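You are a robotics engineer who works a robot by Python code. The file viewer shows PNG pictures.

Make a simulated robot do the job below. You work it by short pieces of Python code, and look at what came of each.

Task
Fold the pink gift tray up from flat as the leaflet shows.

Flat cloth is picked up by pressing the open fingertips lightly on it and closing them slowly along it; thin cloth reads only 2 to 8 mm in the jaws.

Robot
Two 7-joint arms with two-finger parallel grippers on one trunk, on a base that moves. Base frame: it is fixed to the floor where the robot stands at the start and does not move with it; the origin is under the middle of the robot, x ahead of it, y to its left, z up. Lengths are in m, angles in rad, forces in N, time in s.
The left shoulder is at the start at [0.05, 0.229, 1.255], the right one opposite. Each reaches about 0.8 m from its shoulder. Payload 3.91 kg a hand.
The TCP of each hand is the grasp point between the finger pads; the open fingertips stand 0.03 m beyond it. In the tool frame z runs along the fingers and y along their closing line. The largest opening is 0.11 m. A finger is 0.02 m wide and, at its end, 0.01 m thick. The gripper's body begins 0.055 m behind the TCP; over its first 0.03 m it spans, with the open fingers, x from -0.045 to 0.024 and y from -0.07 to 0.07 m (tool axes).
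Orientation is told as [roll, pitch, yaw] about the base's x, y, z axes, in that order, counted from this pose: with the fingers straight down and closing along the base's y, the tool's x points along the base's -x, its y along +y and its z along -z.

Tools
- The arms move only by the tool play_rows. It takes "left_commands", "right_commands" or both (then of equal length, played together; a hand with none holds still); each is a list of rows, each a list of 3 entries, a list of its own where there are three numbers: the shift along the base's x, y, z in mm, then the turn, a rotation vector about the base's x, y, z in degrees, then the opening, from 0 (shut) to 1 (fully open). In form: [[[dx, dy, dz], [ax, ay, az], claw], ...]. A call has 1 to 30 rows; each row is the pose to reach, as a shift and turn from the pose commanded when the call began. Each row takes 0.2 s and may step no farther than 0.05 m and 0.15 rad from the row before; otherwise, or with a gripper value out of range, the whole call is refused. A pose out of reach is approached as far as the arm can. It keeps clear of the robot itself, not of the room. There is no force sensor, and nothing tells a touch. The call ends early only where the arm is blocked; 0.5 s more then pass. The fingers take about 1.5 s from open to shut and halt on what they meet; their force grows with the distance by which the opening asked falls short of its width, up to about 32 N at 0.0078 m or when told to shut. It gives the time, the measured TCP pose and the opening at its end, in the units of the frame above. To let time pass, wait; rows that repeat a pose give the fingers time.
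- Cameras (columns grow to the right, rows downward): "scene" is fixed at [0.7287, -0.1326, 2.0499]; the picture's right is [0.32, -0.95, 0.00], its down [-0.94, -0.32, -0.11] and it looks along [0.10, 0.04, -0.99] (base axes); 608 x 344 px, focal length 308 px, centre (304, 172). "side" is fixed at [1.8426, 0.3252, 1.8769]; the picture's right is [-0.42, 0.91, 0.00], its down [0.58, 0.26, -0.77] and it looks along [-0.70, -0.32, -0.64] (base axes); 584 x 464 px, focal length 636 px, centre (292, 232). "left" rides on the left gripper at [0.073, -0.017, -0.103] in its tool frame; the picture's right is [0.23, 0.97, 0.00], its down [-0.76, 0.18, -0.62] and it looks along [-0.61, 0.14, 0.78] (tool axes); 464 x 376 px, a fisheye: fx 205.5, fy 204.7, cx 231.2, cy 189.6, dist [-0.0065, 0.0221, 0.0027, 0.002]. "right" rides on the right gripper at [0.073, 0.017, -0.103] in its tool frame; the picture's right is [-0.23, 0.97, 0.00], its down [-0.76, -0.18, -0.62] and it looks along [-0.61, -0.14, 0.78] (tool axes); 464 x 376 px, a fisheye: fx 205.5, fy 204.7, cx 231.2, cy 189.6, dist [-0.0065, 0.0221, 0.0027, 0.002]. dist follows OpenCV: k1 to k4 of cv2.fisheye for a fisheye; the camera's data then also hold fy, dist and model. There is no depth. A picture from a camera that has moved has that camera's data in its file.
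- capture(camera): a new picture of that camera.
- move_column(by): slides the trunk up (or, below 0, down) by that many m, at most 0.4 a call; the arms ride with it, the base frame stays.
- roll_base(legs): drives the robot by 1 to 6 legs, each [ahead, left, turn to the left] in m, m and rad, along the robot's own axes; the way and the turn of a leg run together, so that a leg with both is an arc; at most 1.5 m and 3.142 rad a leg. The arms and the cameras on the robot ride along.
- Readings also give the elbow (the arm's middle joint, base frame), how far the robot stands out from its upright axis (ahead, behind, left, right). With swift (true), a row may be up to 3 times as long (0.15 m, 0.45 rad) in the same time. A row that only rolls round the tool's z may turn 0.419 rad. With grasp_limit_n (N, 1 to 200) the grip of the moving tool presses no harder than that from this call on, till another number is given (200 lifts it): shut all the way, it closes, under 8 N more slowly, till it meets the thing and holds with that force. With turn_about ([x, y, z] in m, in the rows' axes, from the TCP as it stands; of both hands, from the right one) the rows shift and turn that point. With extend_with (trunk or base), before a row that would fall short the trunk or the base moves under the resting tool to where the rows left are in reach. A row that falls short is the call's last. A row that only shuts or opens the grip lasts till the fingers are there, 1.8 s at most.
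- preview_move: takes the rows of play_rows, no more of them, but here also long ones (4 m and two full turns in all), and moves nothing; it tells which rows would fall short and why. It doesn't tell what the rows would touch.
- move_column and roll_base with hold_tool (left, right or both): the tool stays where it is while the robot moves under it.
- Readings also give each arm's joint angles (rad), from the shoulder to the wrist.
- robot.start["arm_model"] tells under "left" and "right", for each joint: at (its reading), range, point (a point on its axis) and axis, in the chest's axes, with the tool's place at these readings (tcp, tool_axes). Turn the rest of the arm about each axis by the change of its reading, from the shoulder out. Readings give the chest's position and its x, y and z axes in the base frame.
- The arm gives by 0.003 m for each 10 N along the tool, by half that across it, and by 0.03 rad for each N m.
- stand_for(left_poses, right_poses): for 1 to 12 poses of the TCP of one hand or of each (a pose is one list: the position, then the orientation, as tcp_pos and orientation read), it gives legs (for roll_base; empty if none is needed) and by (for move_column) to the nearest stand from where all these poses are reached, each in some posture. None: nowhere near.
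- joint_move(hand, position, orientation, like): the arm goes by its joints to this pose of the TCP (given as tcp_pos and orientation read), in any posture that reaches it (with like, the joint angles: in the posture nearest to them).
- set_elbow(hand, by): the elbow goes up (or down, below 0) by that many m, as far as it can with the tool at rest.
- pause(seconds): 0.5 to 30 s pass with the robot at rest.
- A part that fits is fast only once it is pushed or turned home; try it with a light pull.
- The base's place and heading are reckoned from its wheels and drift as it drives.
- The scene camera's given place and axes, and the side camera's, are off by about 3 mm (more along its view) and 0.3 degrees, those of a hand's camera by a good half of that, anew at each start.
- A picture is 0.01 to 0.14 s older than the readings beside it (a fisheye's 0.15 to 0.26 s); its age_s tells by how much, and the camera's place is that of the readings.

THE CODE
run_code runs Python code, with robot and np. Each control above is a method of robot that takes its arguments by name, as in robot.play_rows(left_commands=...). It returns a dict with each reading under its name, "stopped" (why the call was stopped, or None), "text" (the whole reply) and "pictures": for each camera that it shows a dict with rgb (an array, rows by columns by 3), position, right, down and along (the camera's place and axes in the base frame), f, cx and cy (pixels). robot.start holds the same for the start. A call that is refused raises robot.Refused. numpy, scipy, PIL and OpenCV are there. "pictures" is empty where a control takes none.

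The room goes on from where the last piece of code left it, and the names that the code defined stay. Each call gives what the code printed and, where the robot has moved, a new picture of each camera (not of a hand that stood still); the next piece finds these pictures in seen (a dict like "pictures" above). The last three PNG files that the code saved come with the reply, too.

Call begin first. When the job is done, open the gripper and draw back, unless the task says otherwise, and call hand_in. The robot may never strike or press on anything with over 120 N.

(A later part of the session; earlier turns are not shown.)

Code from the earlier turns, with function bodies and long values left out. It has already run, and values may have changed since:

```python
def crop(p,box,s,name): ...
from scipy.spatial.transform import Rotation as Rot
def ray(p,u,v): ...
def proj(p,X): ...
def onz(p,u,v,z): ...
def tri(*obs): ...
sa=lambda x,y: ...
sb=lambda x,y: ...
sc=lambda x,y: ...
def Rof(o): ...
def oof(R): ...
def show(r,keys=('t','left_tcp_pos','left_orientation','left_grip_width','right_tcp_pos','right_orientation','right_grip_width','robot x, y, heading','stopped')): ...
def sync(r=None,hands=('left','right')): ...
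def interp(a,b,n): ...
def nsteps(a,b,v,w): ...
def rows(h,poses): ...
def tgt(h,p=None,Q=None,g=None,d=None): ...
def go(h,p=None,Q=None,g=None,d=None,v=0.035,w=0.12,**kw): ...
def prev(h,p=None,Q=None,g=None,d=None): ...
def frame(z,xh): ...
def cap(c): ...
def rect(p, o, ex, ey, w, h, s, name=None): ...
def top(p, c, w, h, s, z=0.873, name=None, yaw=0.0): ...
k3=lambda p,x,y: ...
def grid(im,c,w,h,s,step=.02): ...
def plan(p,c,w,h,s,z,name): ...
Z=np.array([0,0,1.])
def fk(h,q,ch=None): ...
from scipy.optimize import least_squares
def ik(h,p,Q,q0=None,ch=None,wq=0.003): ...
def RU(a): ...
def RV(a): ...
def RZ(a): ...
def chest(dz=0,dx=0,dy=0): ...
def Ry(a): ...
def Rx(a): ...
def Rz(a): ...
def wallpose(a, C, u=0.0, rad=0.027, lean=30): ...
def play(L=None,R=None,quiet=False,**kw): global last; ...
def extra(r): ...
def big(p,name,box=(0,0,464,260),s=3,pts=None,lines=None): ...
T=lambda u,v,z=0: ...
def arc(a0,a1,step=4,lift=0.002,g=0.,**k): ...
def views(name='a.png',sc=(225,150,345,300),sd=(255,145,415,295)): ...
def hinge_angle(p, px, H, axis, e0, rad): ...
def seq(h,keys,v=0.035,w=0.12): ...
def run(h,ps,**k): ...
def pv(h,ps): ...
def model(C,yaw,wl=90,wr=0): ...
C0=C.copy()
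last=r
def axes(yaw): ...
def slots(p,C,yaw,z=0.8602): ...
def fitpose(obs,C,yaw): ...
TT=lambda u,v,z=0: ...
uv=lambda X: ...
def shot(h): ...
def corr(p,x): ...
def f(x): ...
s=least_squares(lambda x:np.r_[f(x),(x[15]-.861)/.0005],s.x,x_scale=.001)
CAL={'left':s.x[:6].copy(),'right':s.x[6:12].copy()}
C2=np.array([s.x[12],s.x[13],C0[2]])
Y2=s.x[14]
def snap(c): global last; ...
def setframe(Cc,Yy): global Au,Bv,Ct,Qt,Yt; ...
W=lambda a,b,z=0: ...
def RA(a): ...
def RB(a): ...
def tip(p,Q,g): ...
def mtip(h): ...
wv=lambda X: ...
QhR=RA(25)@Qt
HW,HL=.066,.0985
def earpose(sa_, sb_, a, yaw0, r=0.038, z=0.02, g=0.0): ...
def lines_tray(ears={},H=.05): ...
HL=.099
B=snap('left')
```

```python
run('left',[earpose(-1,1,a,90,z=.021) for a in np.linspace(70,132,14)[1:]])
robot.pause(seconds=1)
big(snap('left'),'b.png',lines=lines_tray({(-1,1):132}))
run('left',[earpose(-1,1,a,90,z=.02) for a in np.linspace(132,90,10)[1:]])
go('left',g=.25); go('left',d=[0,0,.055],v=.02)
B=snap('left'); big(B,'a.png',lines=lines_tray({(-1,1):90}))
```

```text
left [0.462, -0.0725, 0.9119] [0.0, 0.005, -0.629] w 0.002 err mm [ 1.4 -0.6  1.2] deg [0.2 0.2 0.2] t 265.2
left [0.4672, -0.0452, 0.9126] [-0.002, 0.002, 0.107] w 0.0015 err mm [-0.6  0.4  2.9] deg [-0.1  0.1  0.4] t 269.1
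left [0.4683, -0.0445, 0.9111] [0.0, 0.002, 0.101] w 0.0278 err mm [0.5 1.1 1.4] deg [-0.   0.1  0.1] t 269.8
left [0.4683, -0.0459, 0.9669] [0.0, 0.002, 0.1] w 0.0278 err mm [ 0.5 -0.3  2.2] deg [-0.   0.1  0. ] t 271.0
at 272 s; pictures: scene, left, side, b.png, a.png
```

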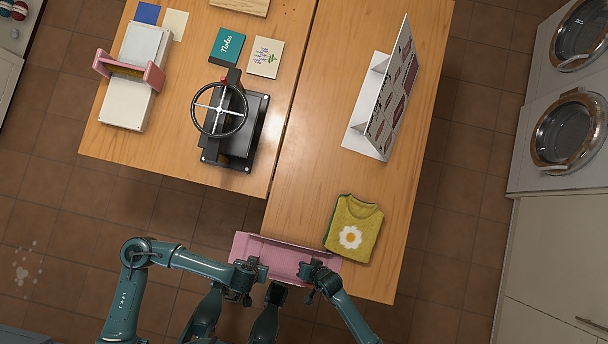

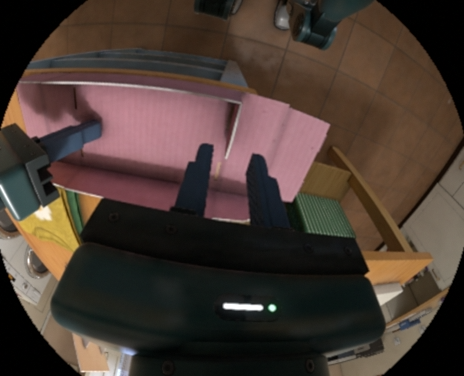

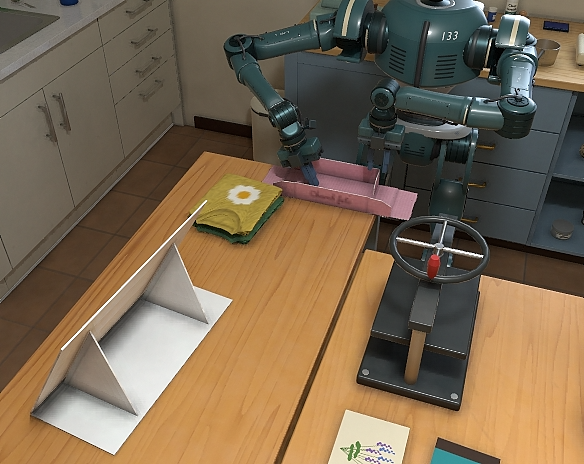

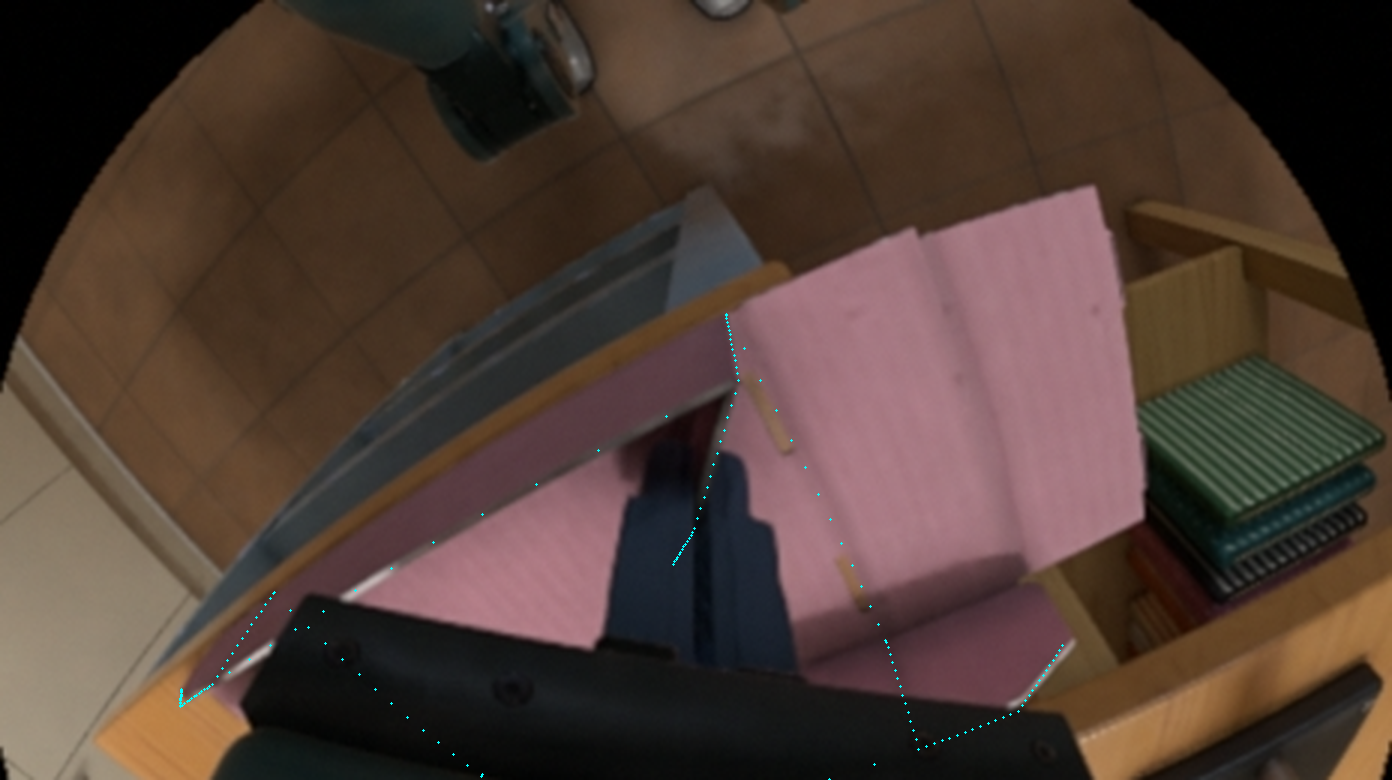

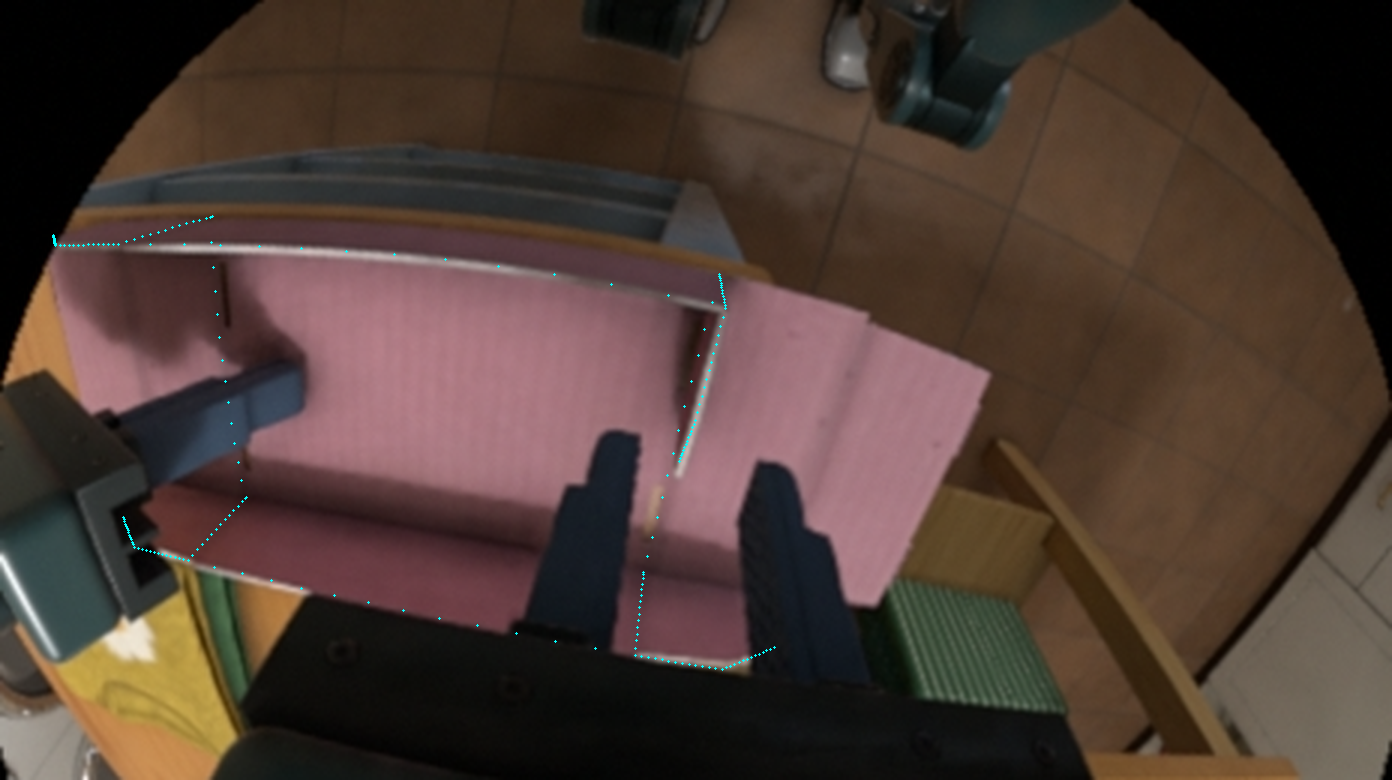

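```python
def fold_ear(h,sa_,sb_,yaw0,amax=133):
    run(h,seq(h,[earpose(sa_,sb_,0,yaw0,z=.075,g=.3)]))
    pv(h,[earpose(sa_,sb_,0,yaw0,g=.3)]+[earpose(sa_,sb_,a,yaw0) for a in np.arange(5,136,5)])
    run(h,seq(h,[earpose(sa_,sb_,0,yaw0,g=.3)],v=.02))
    go(h,g=0.,grasp_limit_n=10); go(h,quiet=True)
    assert last[h+'_grip_width']>.0006
    run(h,[earpose(sa_,sb_,a,yaw0,z=.021) for a in np.linspace(0,amax,28)[1:]])
    robot.pause(seconds=1)
    big(snap(h),'b.png',lines=lines_tray({**EARS,(sa_,sb_):amax}))
    run(h,[earpose(sa_,sb_,a,yaw0,z=.02) for a in np.linspace(amax,90,10)[1:]])
    go(h,g=.25); go(h,d=[0,0,.055],v=.02)
    EARS[(sa_,sb_)]=90
    p=snap(h); big(p,'a.png',lines=lines_tray(EARS)); return p
EARS={(-1,1):90}
B=fold_ear('left',1,1,90)
```

```text
left [0.558, 0.0022, 0.9676] [-0.004, 0.006, 1.676] w 0.0324 err mm [0.4 0.6 2.9] deg [-0.3 -0.3  0.3] t 274.7
every row is in reach
left [0.558, 0.0029, 0.9111] [-0.003, 0.006, 1.672] w 0.0324 err mm [0.4 1.3 1.4] deg [-0.3 -0.2  0.1] t 275.6
left [0.5588, 0.003, 0.9104] [0.004, 0.004, 1.671] w 0.0017 err mm [1.2 1.4 0.7] deg [-0.3  0.2  0. ] t 277.8
left [0.5355, -0.0658, 0.9129] [-0.003, 0.0, -2.29] w 0.002 err mm [-0.8 -1.   2.2] deg [0.1 0.1 0.1] t 283.9
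left [0.5231, -0.0414, 0.9117] [-0.004, 0.005, -3.038] w 0.0017 err mm [-0.4 -1.4  2. ] deg [ 0.3 -0.3  0.2] t 287.8
left [0.5239, -0.0391, 0.9105] [-0.002, 0.003, -3.038] w 0.0277 err mm [0.4 0.9 0.8] deg [ 0.1 -0.2  0.2] t 288.5
left [0.5249, -0.0396, 0.9641] [-0.002, 0.005, -3.038] w 0.0277 err mm [ 1.4  0.4 -0.6] deg [ 0.1 -0.3  0.2] t 289.6
at 290 s; pictures: scene, left, side, b.png, a.png
```

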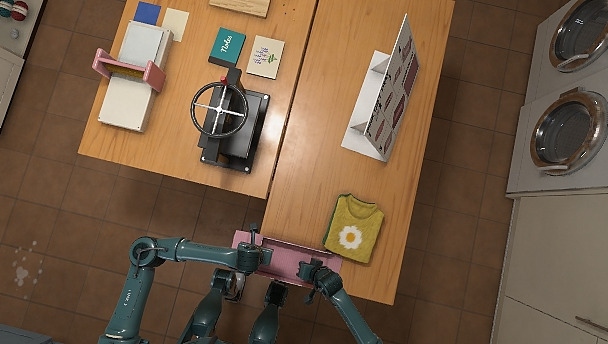

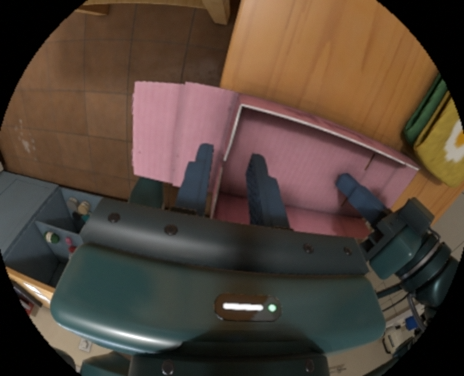

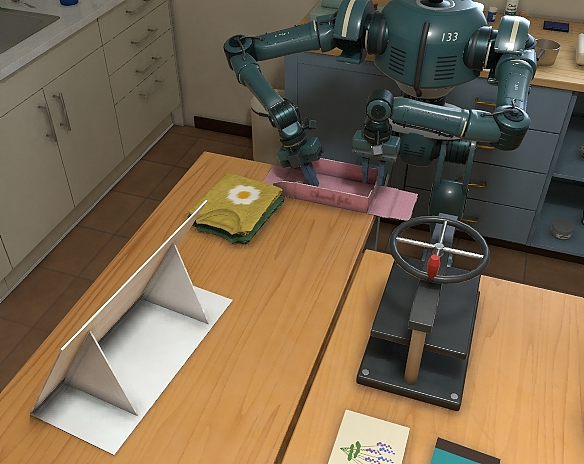

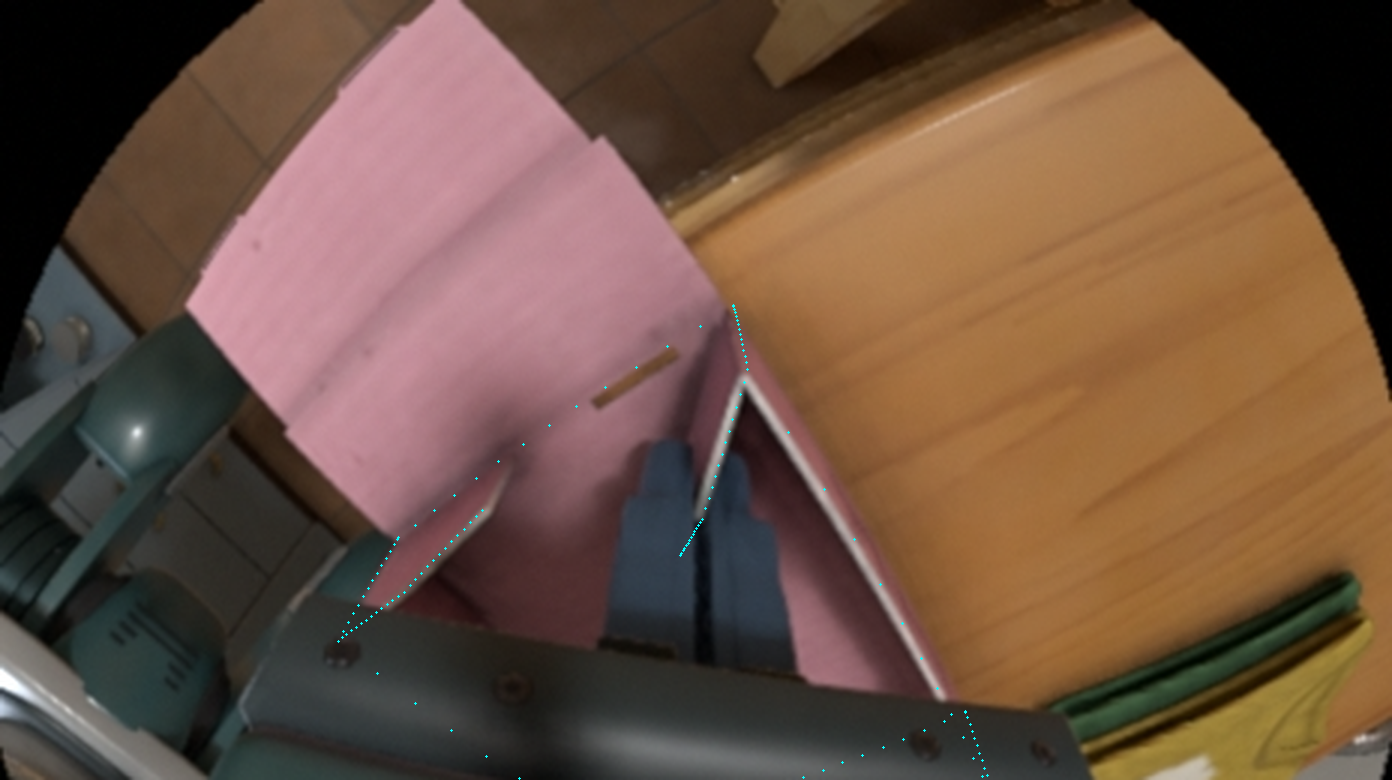

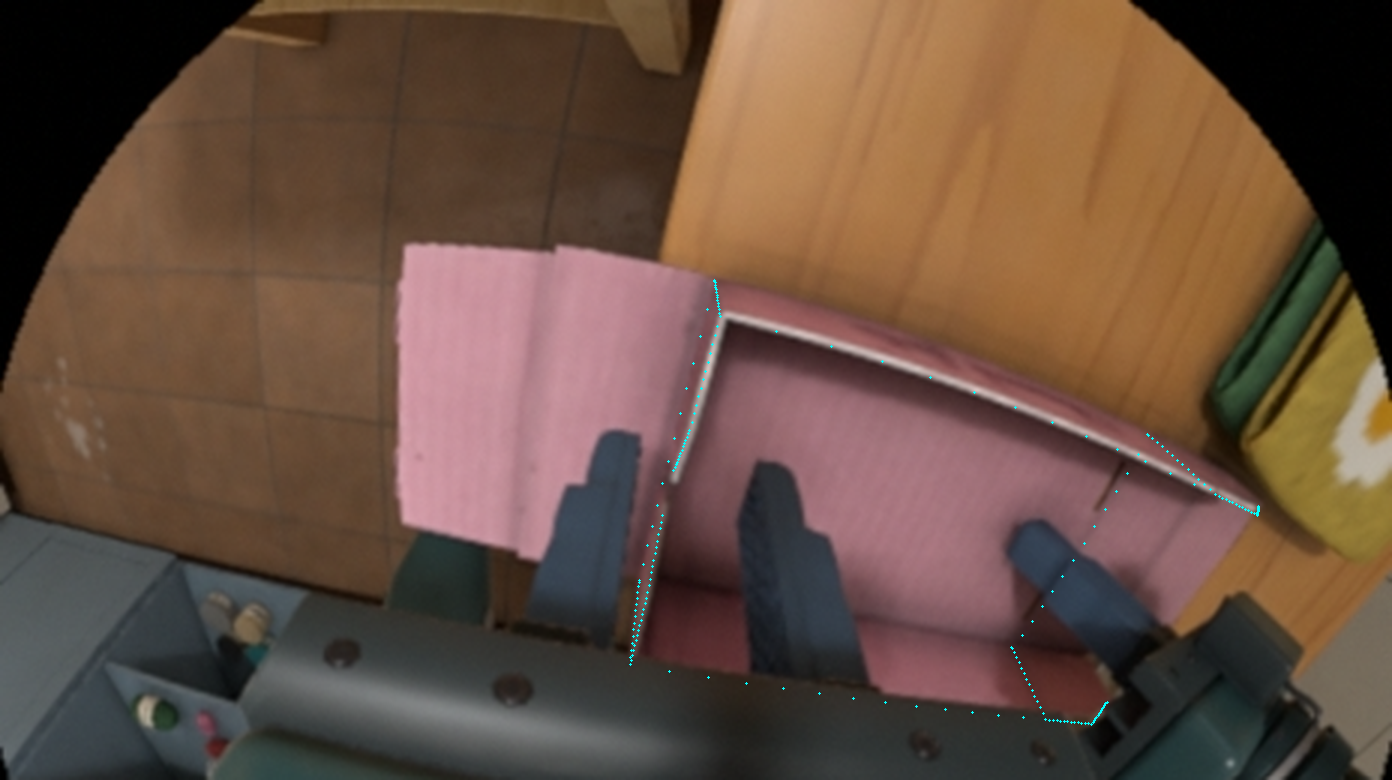

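```python
run('right',seq('right',[tip(W(0,-.07,.09),QhR,0.),earpose(-1,-1,0,-90,z=.085,g=.3)]))
QhL=RA(-25)@Qt
run('left',seq('left',[tip(W(0,.11,.09),RZ(90)@Qt,0.),tip(W(0,.05,.08),QhL,0.)]),grasp_limit_n=32)
E=snap('right'); o=slots(E,C2,Y2); print(len(o)); 
if len(o)>1: fitpose(o,C2,Y2)
run('left',seq('left',[tip(W(0,.04,.016),QhL,0.)],v=.02))
for z in (.009,.005,.002):
    run('left',[tip(W(0,.04,z),QhL,0.)]*2,quiet=True); print(z,wv(mtip('left')))
E=snap('right'); big(E,'a.png',lines=lines_tray(EARS))
print(last['right_joint angles'],last['left_joint angles'])
```

```text
right [0.452, -0.2851, 0.9766] [0.001, 0.0, -1.468] w 0.0331 err mm [-1.5 -0.9  1.9] deg [ 0.  -0.1  0.2] t 294.1
left [0.4993, -0.0789, 0.9686] [-0.435, -0.001, 0.101] w 0.0 err mm [0.  0.1 1.7] deg [ 0.1 -0.   0.1] t 300.1
2
fit 2 [ 0.5071 -0.1433 -1.4727] res mm [-0.2 -0.   0.2  0. ]
left [0.4993, -0.0892, 0.9041] [-0.436, 0.0, 0.103] w 0.0 err mm [-1.  -0.3  1.2] deg [0.  0.  0.2] t 301.9
0.009 [-0.4 40.8  9.9]
0.005 [ 0.1 40.2  4.9]
0.002 [ 0.2 39.9  4.5]
[1.253, 1.309, -1.271, 2.334, -1.635, 1.621, -0.581] [1.239, 0.257, -1.562, 1.733, -1.868, 1.115, -1.651]
at 304 s; pictures: scene, right, left, side, a.png
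```

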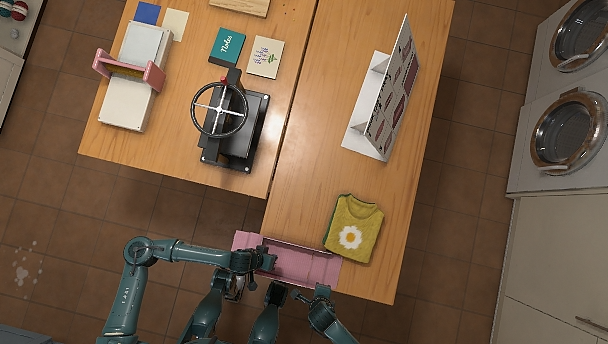

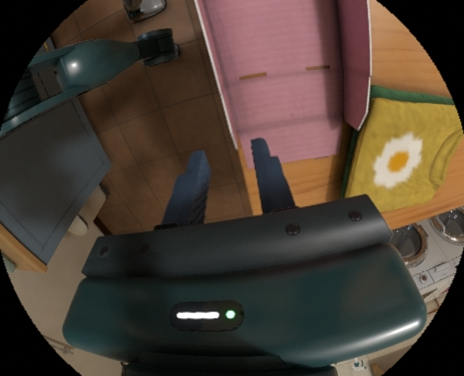

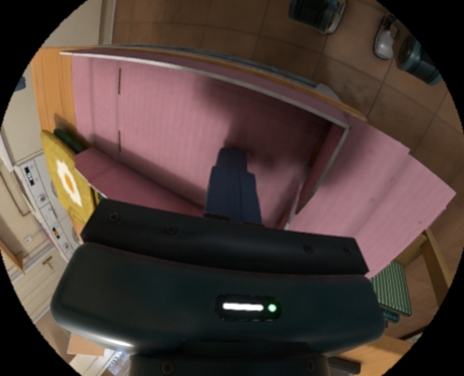

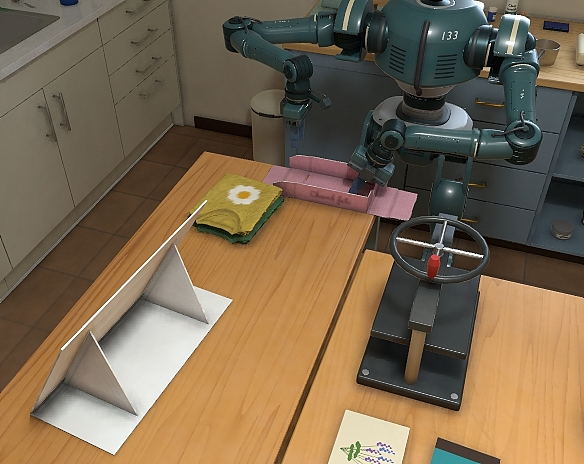

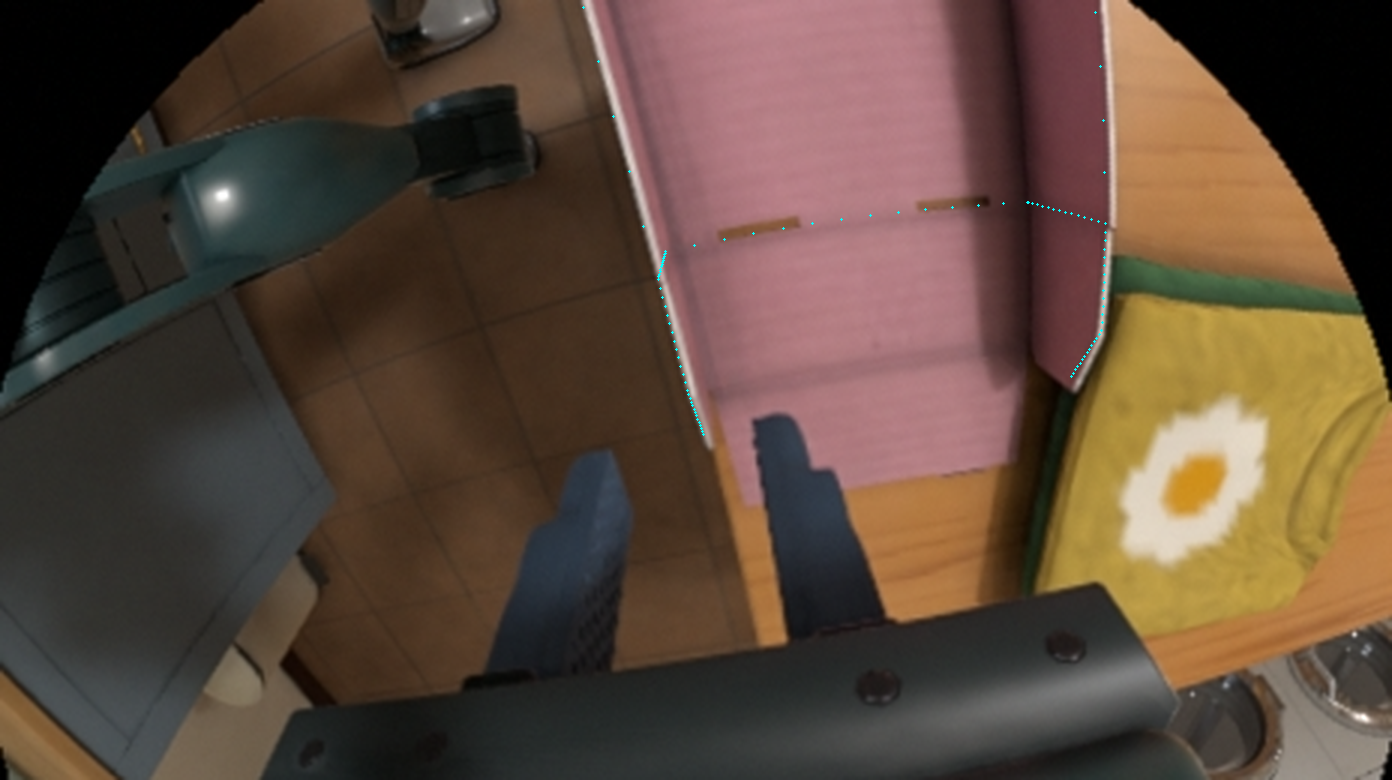

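```python
setframe(C2+np.array([.001,-.001,0]),Y2)
pv('right',[earpose(-1,-1,0,-90,g=.3)]+[earpose(-1,-1,a,-90) for a in np.arange(5,141,5)])
q=None
for a in (0,45,90,133):
    p,Q,_=earpose(-1,-1,a,-90); q,e=ik('right',p,Q,q); print(np.round(q,2),e)
```

```text
every row is in reach
[ 1.12  1.28 -1.38  2.28 -1.82  1.47 -0.59] 1.6876889111820588e-05
[ 1.17  1.19 -1.4   2.19 -1.81  1.49 -1.37] 5.270518945213848e-05
[ 1.22  1.09 -1.44  2.16 -1.81  1.51 -2.09] 4.5795707283296036e-05
[ 1.25  1.03 -1.49  2.2  -1.82  1.51 -2.73] 4.0328345296296416e-05
at 304 s; pictures: scene, side
```

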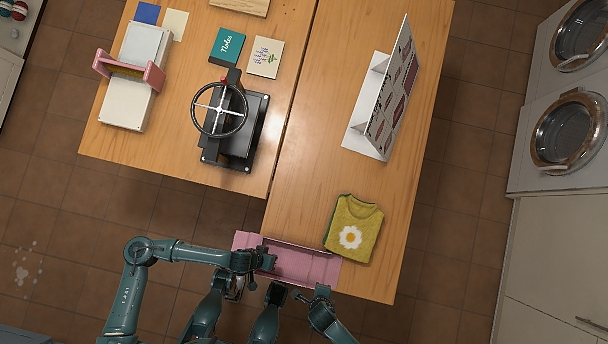

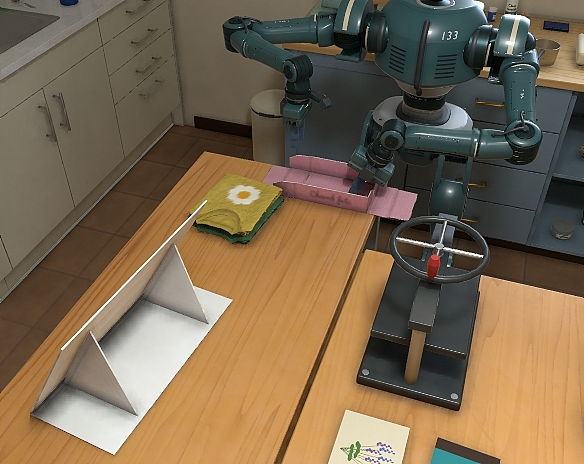

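```python
E=fold_ear('right',-1,-1,-90)
```

```text
right [0.4529, -0.2873, 0.9667] [0.001, 0.0, -1.468] w 0.0331 err mm [-1.6 -2.1  2. ] deg [ 0.  -0.1  0.2] t 304.8
every row is in reach
right [0.4545, -0.2871, 0.9109] [0.001, 0.0, -1.466] w 0.0331 err mm [-0.  -1.9  1.2] deg [ 0.  -0.1  0.3] t 305.8
right [0.4544, -0.287, 0.9111] [0.0, -0.003, -1.469] w 0.0013 err mm [-0.1 -1.8  1.4] deg [-0.2 -0.   0.1] t 308.2
right [0.4745, -0.2182, 0.9128] [-0.001, -0.003, 0.853] w 0.0017 err mm [-1.3  0.7  2.1] deg [ 0.1 -0.2  0.2] t 314.4
right [0.4881, -0.2449, 0.912] [0.002, -0.007, 0.105] w 0.0017 err mm [-0.4 -1.3  2.3] deg [ 0.2 -0.4  0.3] t 318.0
right [0.4878, -0.2466, 0.9112] [0.002, -0.007, 0.105] w 0.0276 err mm [-0.7 -3.   1.5] deg [ 0.2 -0.4  0.3] t 318.8
right [0.4855, -0.2451, 0.9646] [0.002, -0.008, 0.105] w 0.0276 err mm [-3.  -1.5 -0.1] deg [ 0.2 -0.4  0.3] t 320.4
at 321 s; pictures: scene, right, side, b.png, a.png
```

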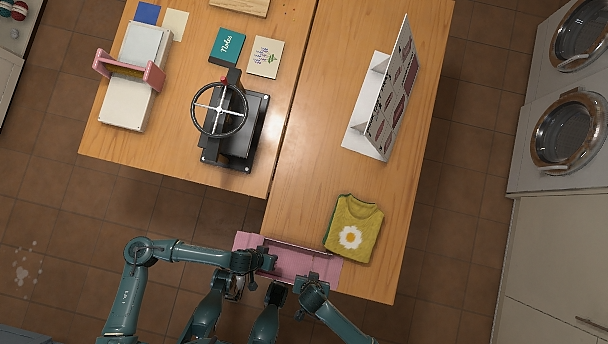

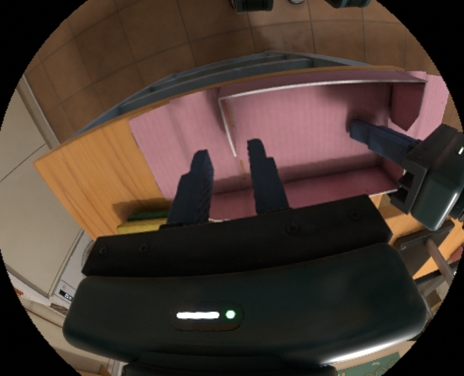

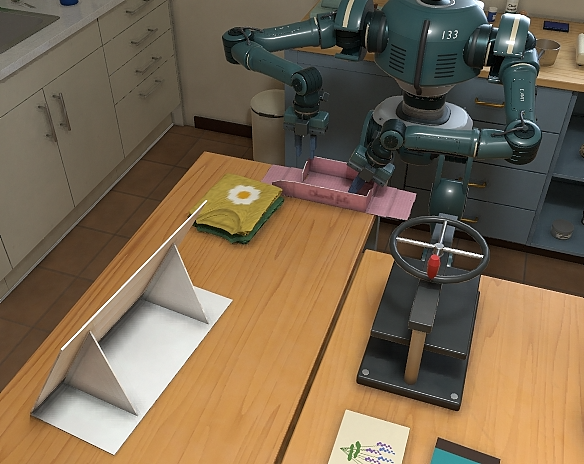

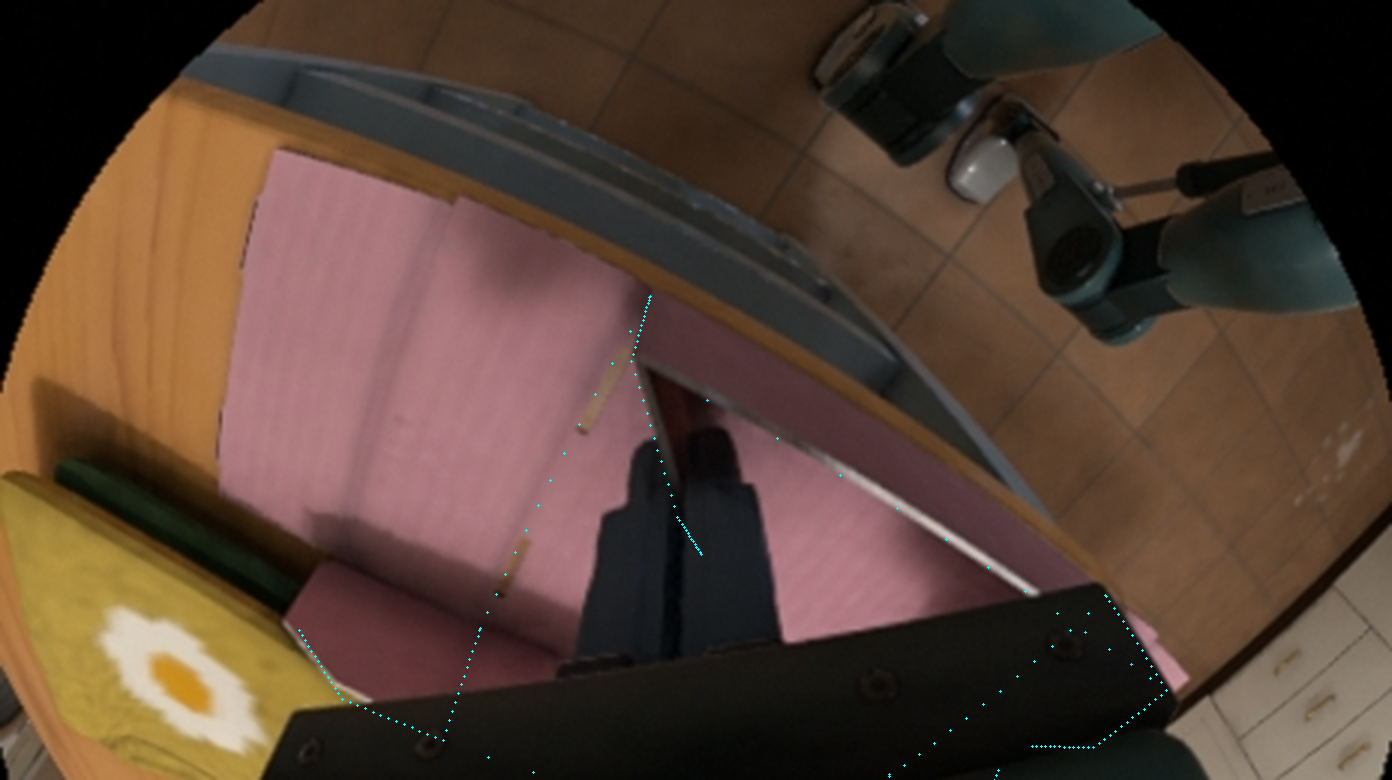

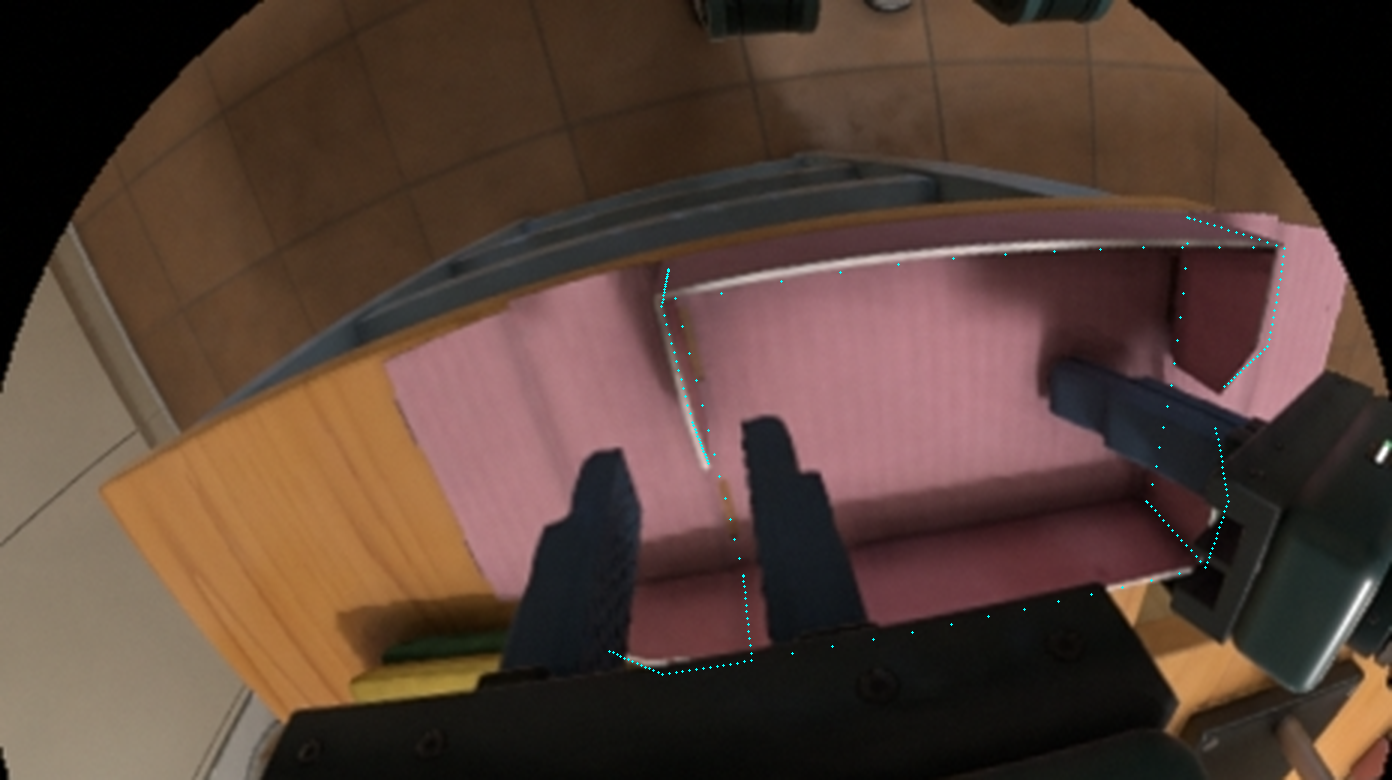

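```python
run('right',seq('right',[earpose(1,-1,8,-90,z=.075,g=.22)]))
E=snap('right'); big(E,'a.png',lines=lines_tray(EARS))
run('right',seq('right',[earpose(1,-1,8,-90,z=.024,g=.22)],v=.015))
E=snap('right'); big(E,'b.png',lines=lines_tray(EARS))
pv('right',[earpose(1,-1,a,-90) for a in np.arange(10,141,5)])
```

```text
right [0.5803, -0.2732, 0.965] [-0.004, -0.006, -1.611] w 0.0247 err mm [-0.3 -1.   0.3] deg [-0.3  0.2 -0. ] t 324.5
right [0.5789, -0.2738, 0.9128] [-0.003, -0.007, -1.607] w 0.0247 err mm [-1.7 -1.6 -0.9] deg [-0.4  0.2  0.2] t 326.4
every row is in reach
at 327 s; pictures: scene, right, side, a.png, b.png
```

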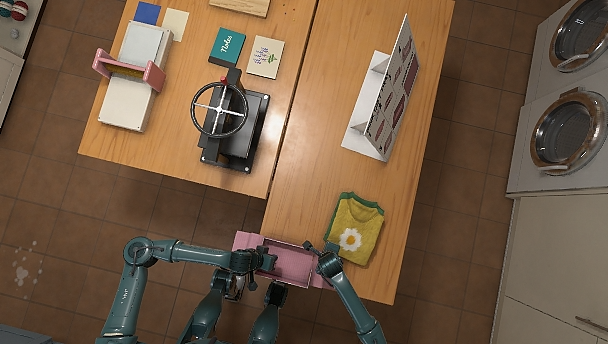

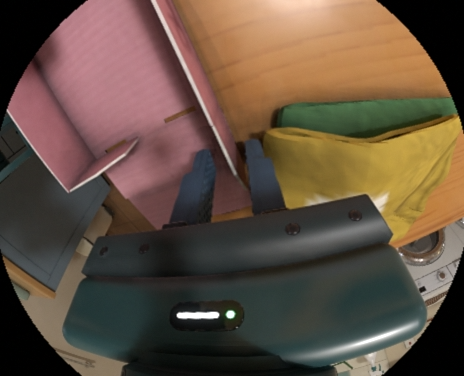

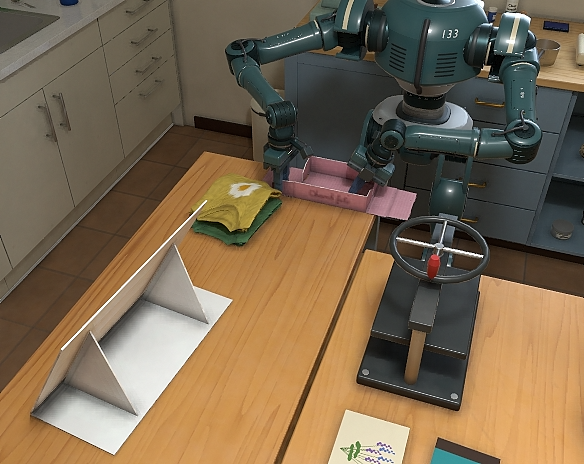

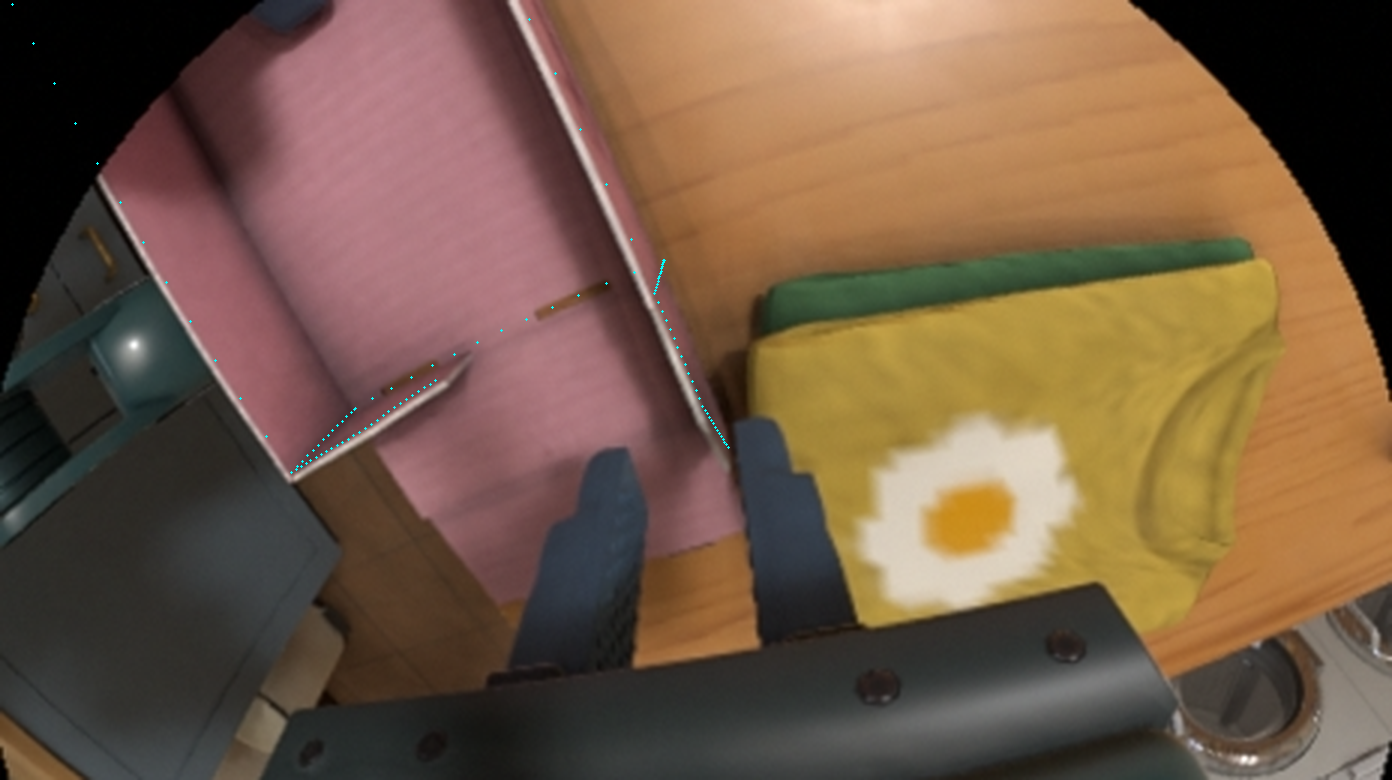

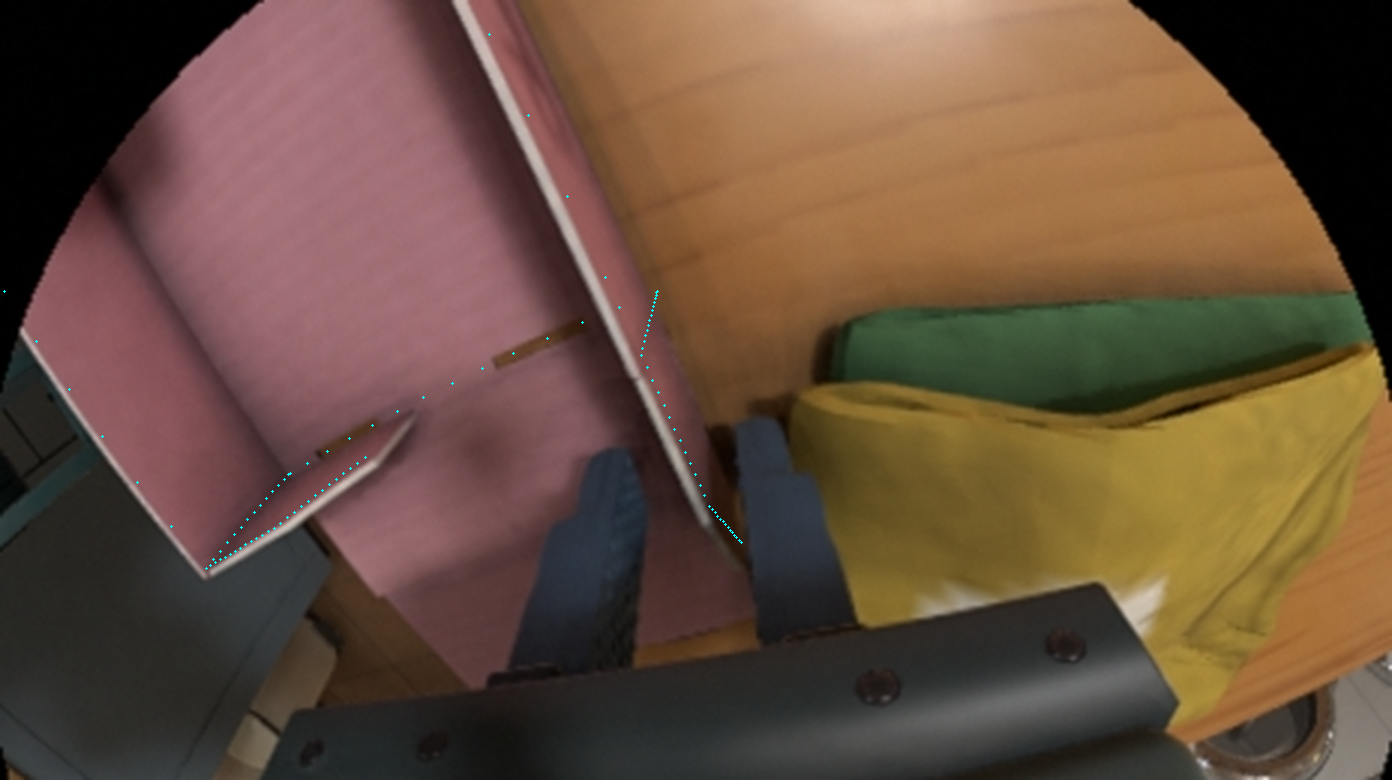

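```python
setframe(Ct+np.array([-.001,-.002,0]),Y2)
run('right',[earpose(1,-1,8,-90,z=.025,g=0.)],grasp_limit_n=10); go('right'); go('right')
run('right',[earpose(1,-1,a,-90,z=.026) for a in np.linspace(8,60,11)[1:]])
E=snap('right'); big(E,'b.png',lines=lines_tray({**EARS,(1,-1):60}))
views('a.png',sc=(235,180,395,310),sd=(175,135,375,265))
```

```text
right [0.5783, -0.2754, 0.9138] [-0.003, -0.006, -1.61] w 0.013 err mm [-1.3 -1.2 -0.9] deg [-0.3  0.2  0. ] t 328.2
right [0.5786, -0.2758, 0.9139] [0.002, -0.005, -1.61] w 0.0016 err mm [-1.  -1.6 -0.8] deg [-0.3 -0.1  0. ] t 328.8
right [0.5787, -0.2758, 0.9138] [0.0, -0.005, -1.607] w 0.0017 err mm [-0.9 -1.6 -0.9] deg [-0.3  0.   0.2] t 329.5
right [0.5493, -0.2607, 0.9157] [0.003, -0.01, -2.507] w 0.0017 err mm [-0.9 -2.2 -0. ] deg [-0.5  0.4  0.6] t 332.6
at 333 s; pictures: scene, right, side, b.png, a.png
```

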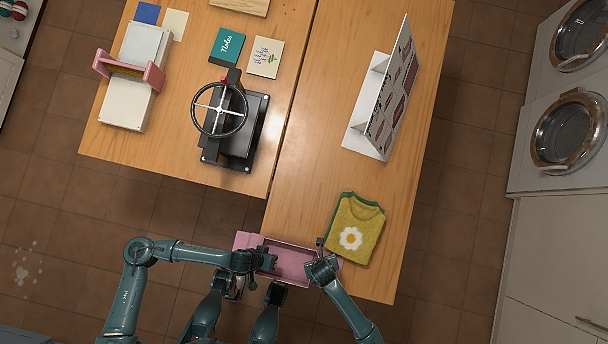

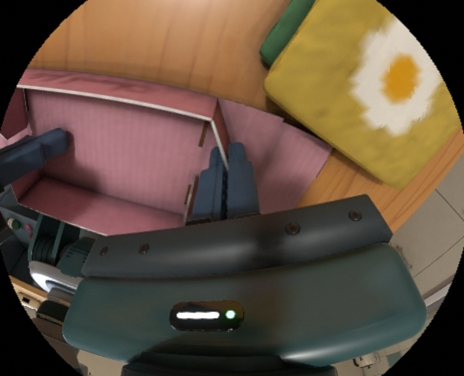

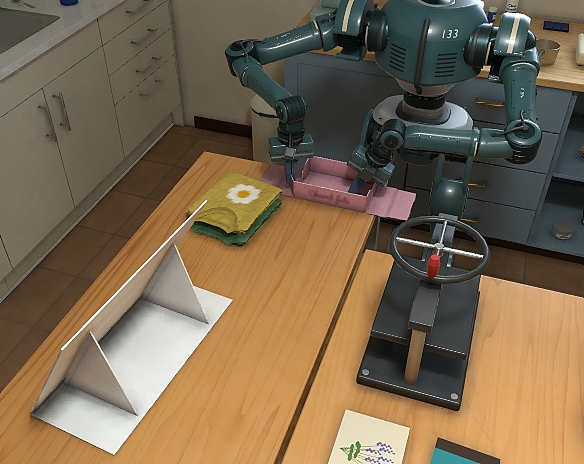

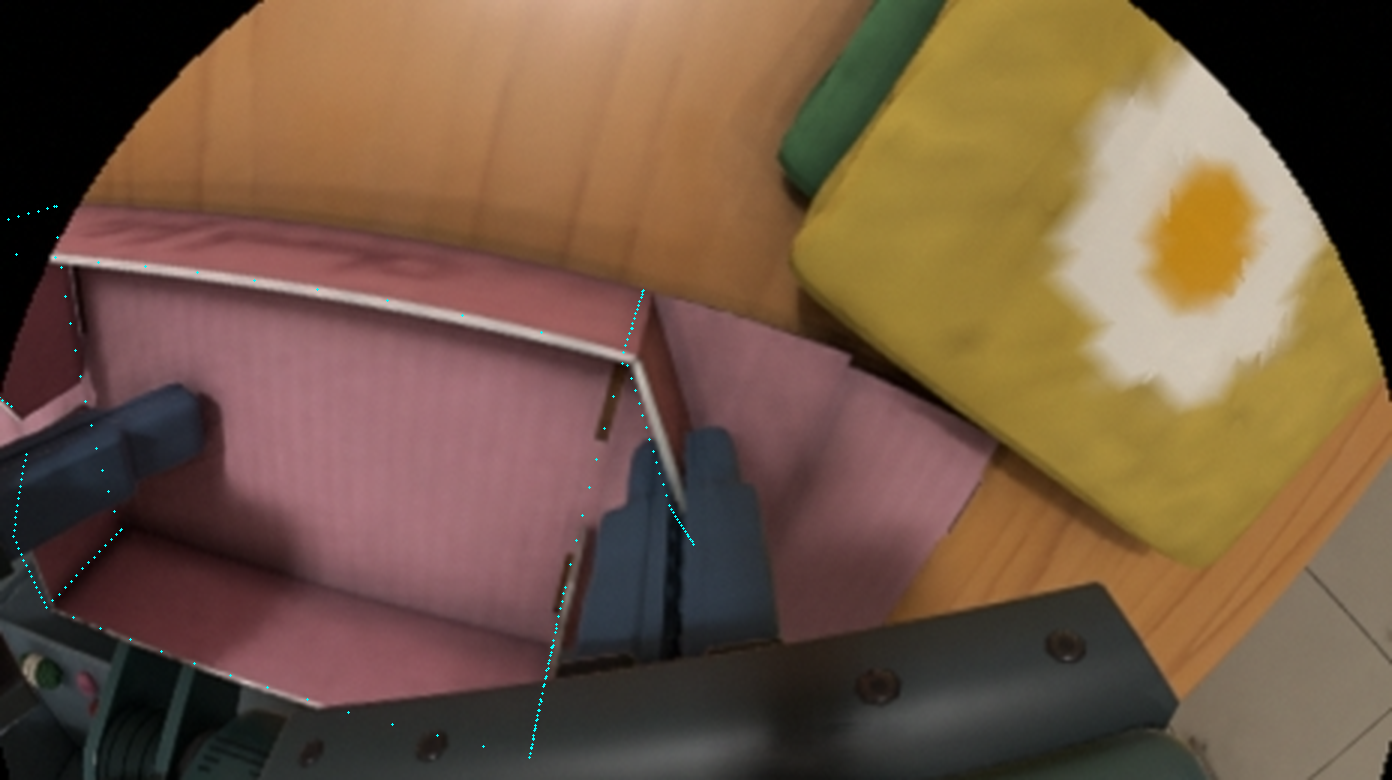

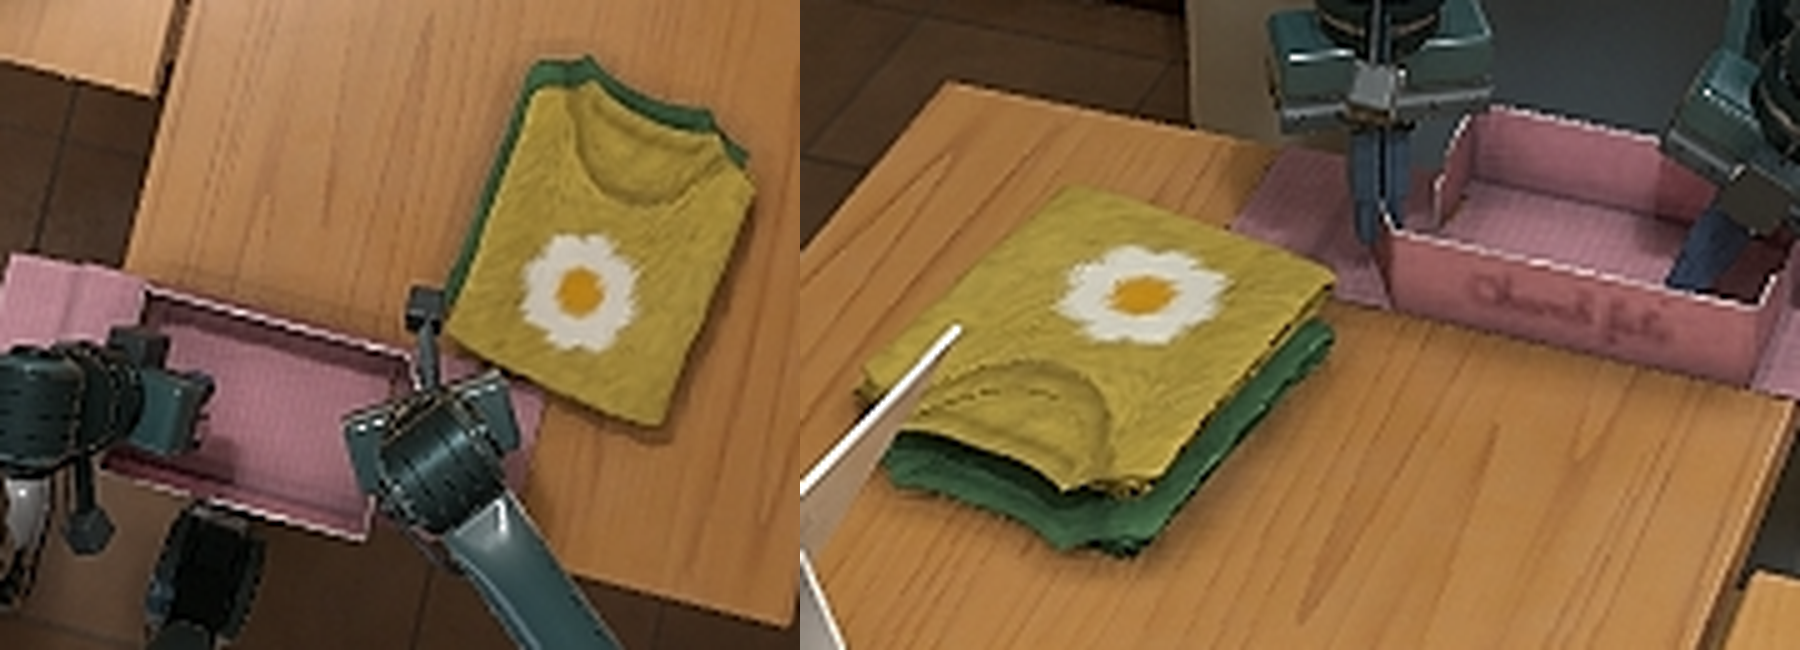

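```python
setframe(Ct+np.array([0,-.0005,0]),Y2)
run('right',[earpose(1,-1,a,-90,z=.026) for a in np.linspace(60,134,16)[1:]])
robot.pause(seconds=1)
big(snap('right'),'b.png',lines=lines_tray({**EARS,(1,-1):134}))
run('right',[earpose(1,-1,a,-90,z=.025) for a in np.linspace(134,90,10)[1:]])
go('right',g=.25); go('right',d=[0,0,.055],v=.02)
EARS[(1,-1)]=90
run('right',seq('right',[tip(W(0,-.13,.09),RZ(-90)@Qt,1.)]))
E=snap('right'); big(E,'a.png',lines=lines_tray(EARS))
```

```text
right [0.5502, -0.2153, 0.9156] [0.009, -0.007, 2.471] w 0.0017 err mm [-1.  -2.1 -0.1] deg [-0.2  0.6 -0.1] t 336.6
right [0.5421, -0.2435, 0.9157] [-0.005, -0.005, -3.039] w 0.0014 err mm [-1.2 -2.9  1. ] deg [0.3 0.3 0.2] t 340.7
right [0.5419, -0.2439, 0.9158] [0.001, -0.003, -3.038] w 0.0273 err mm [-1.4 -3.3  1.1] deg [-0.1  0.2  0.2] t 341.4
right [0.5432, -0.2455, 0.9691] [0.001, -0.003, -3.038] w 0.0273 err mm [-0.1 -4.9 -0.6] deg [-0.1  0.2  0.2] t 342.5
right [0.5185, -0.2762, 0.9797] [-0.002, -0.005, -1.466] w 0.1098 err mm [ 0. -2.  0.] deg [-0.3  0.1  0.3] t 345.7
at 346 s; pictures: scene, right, side, b.png, a.png
```

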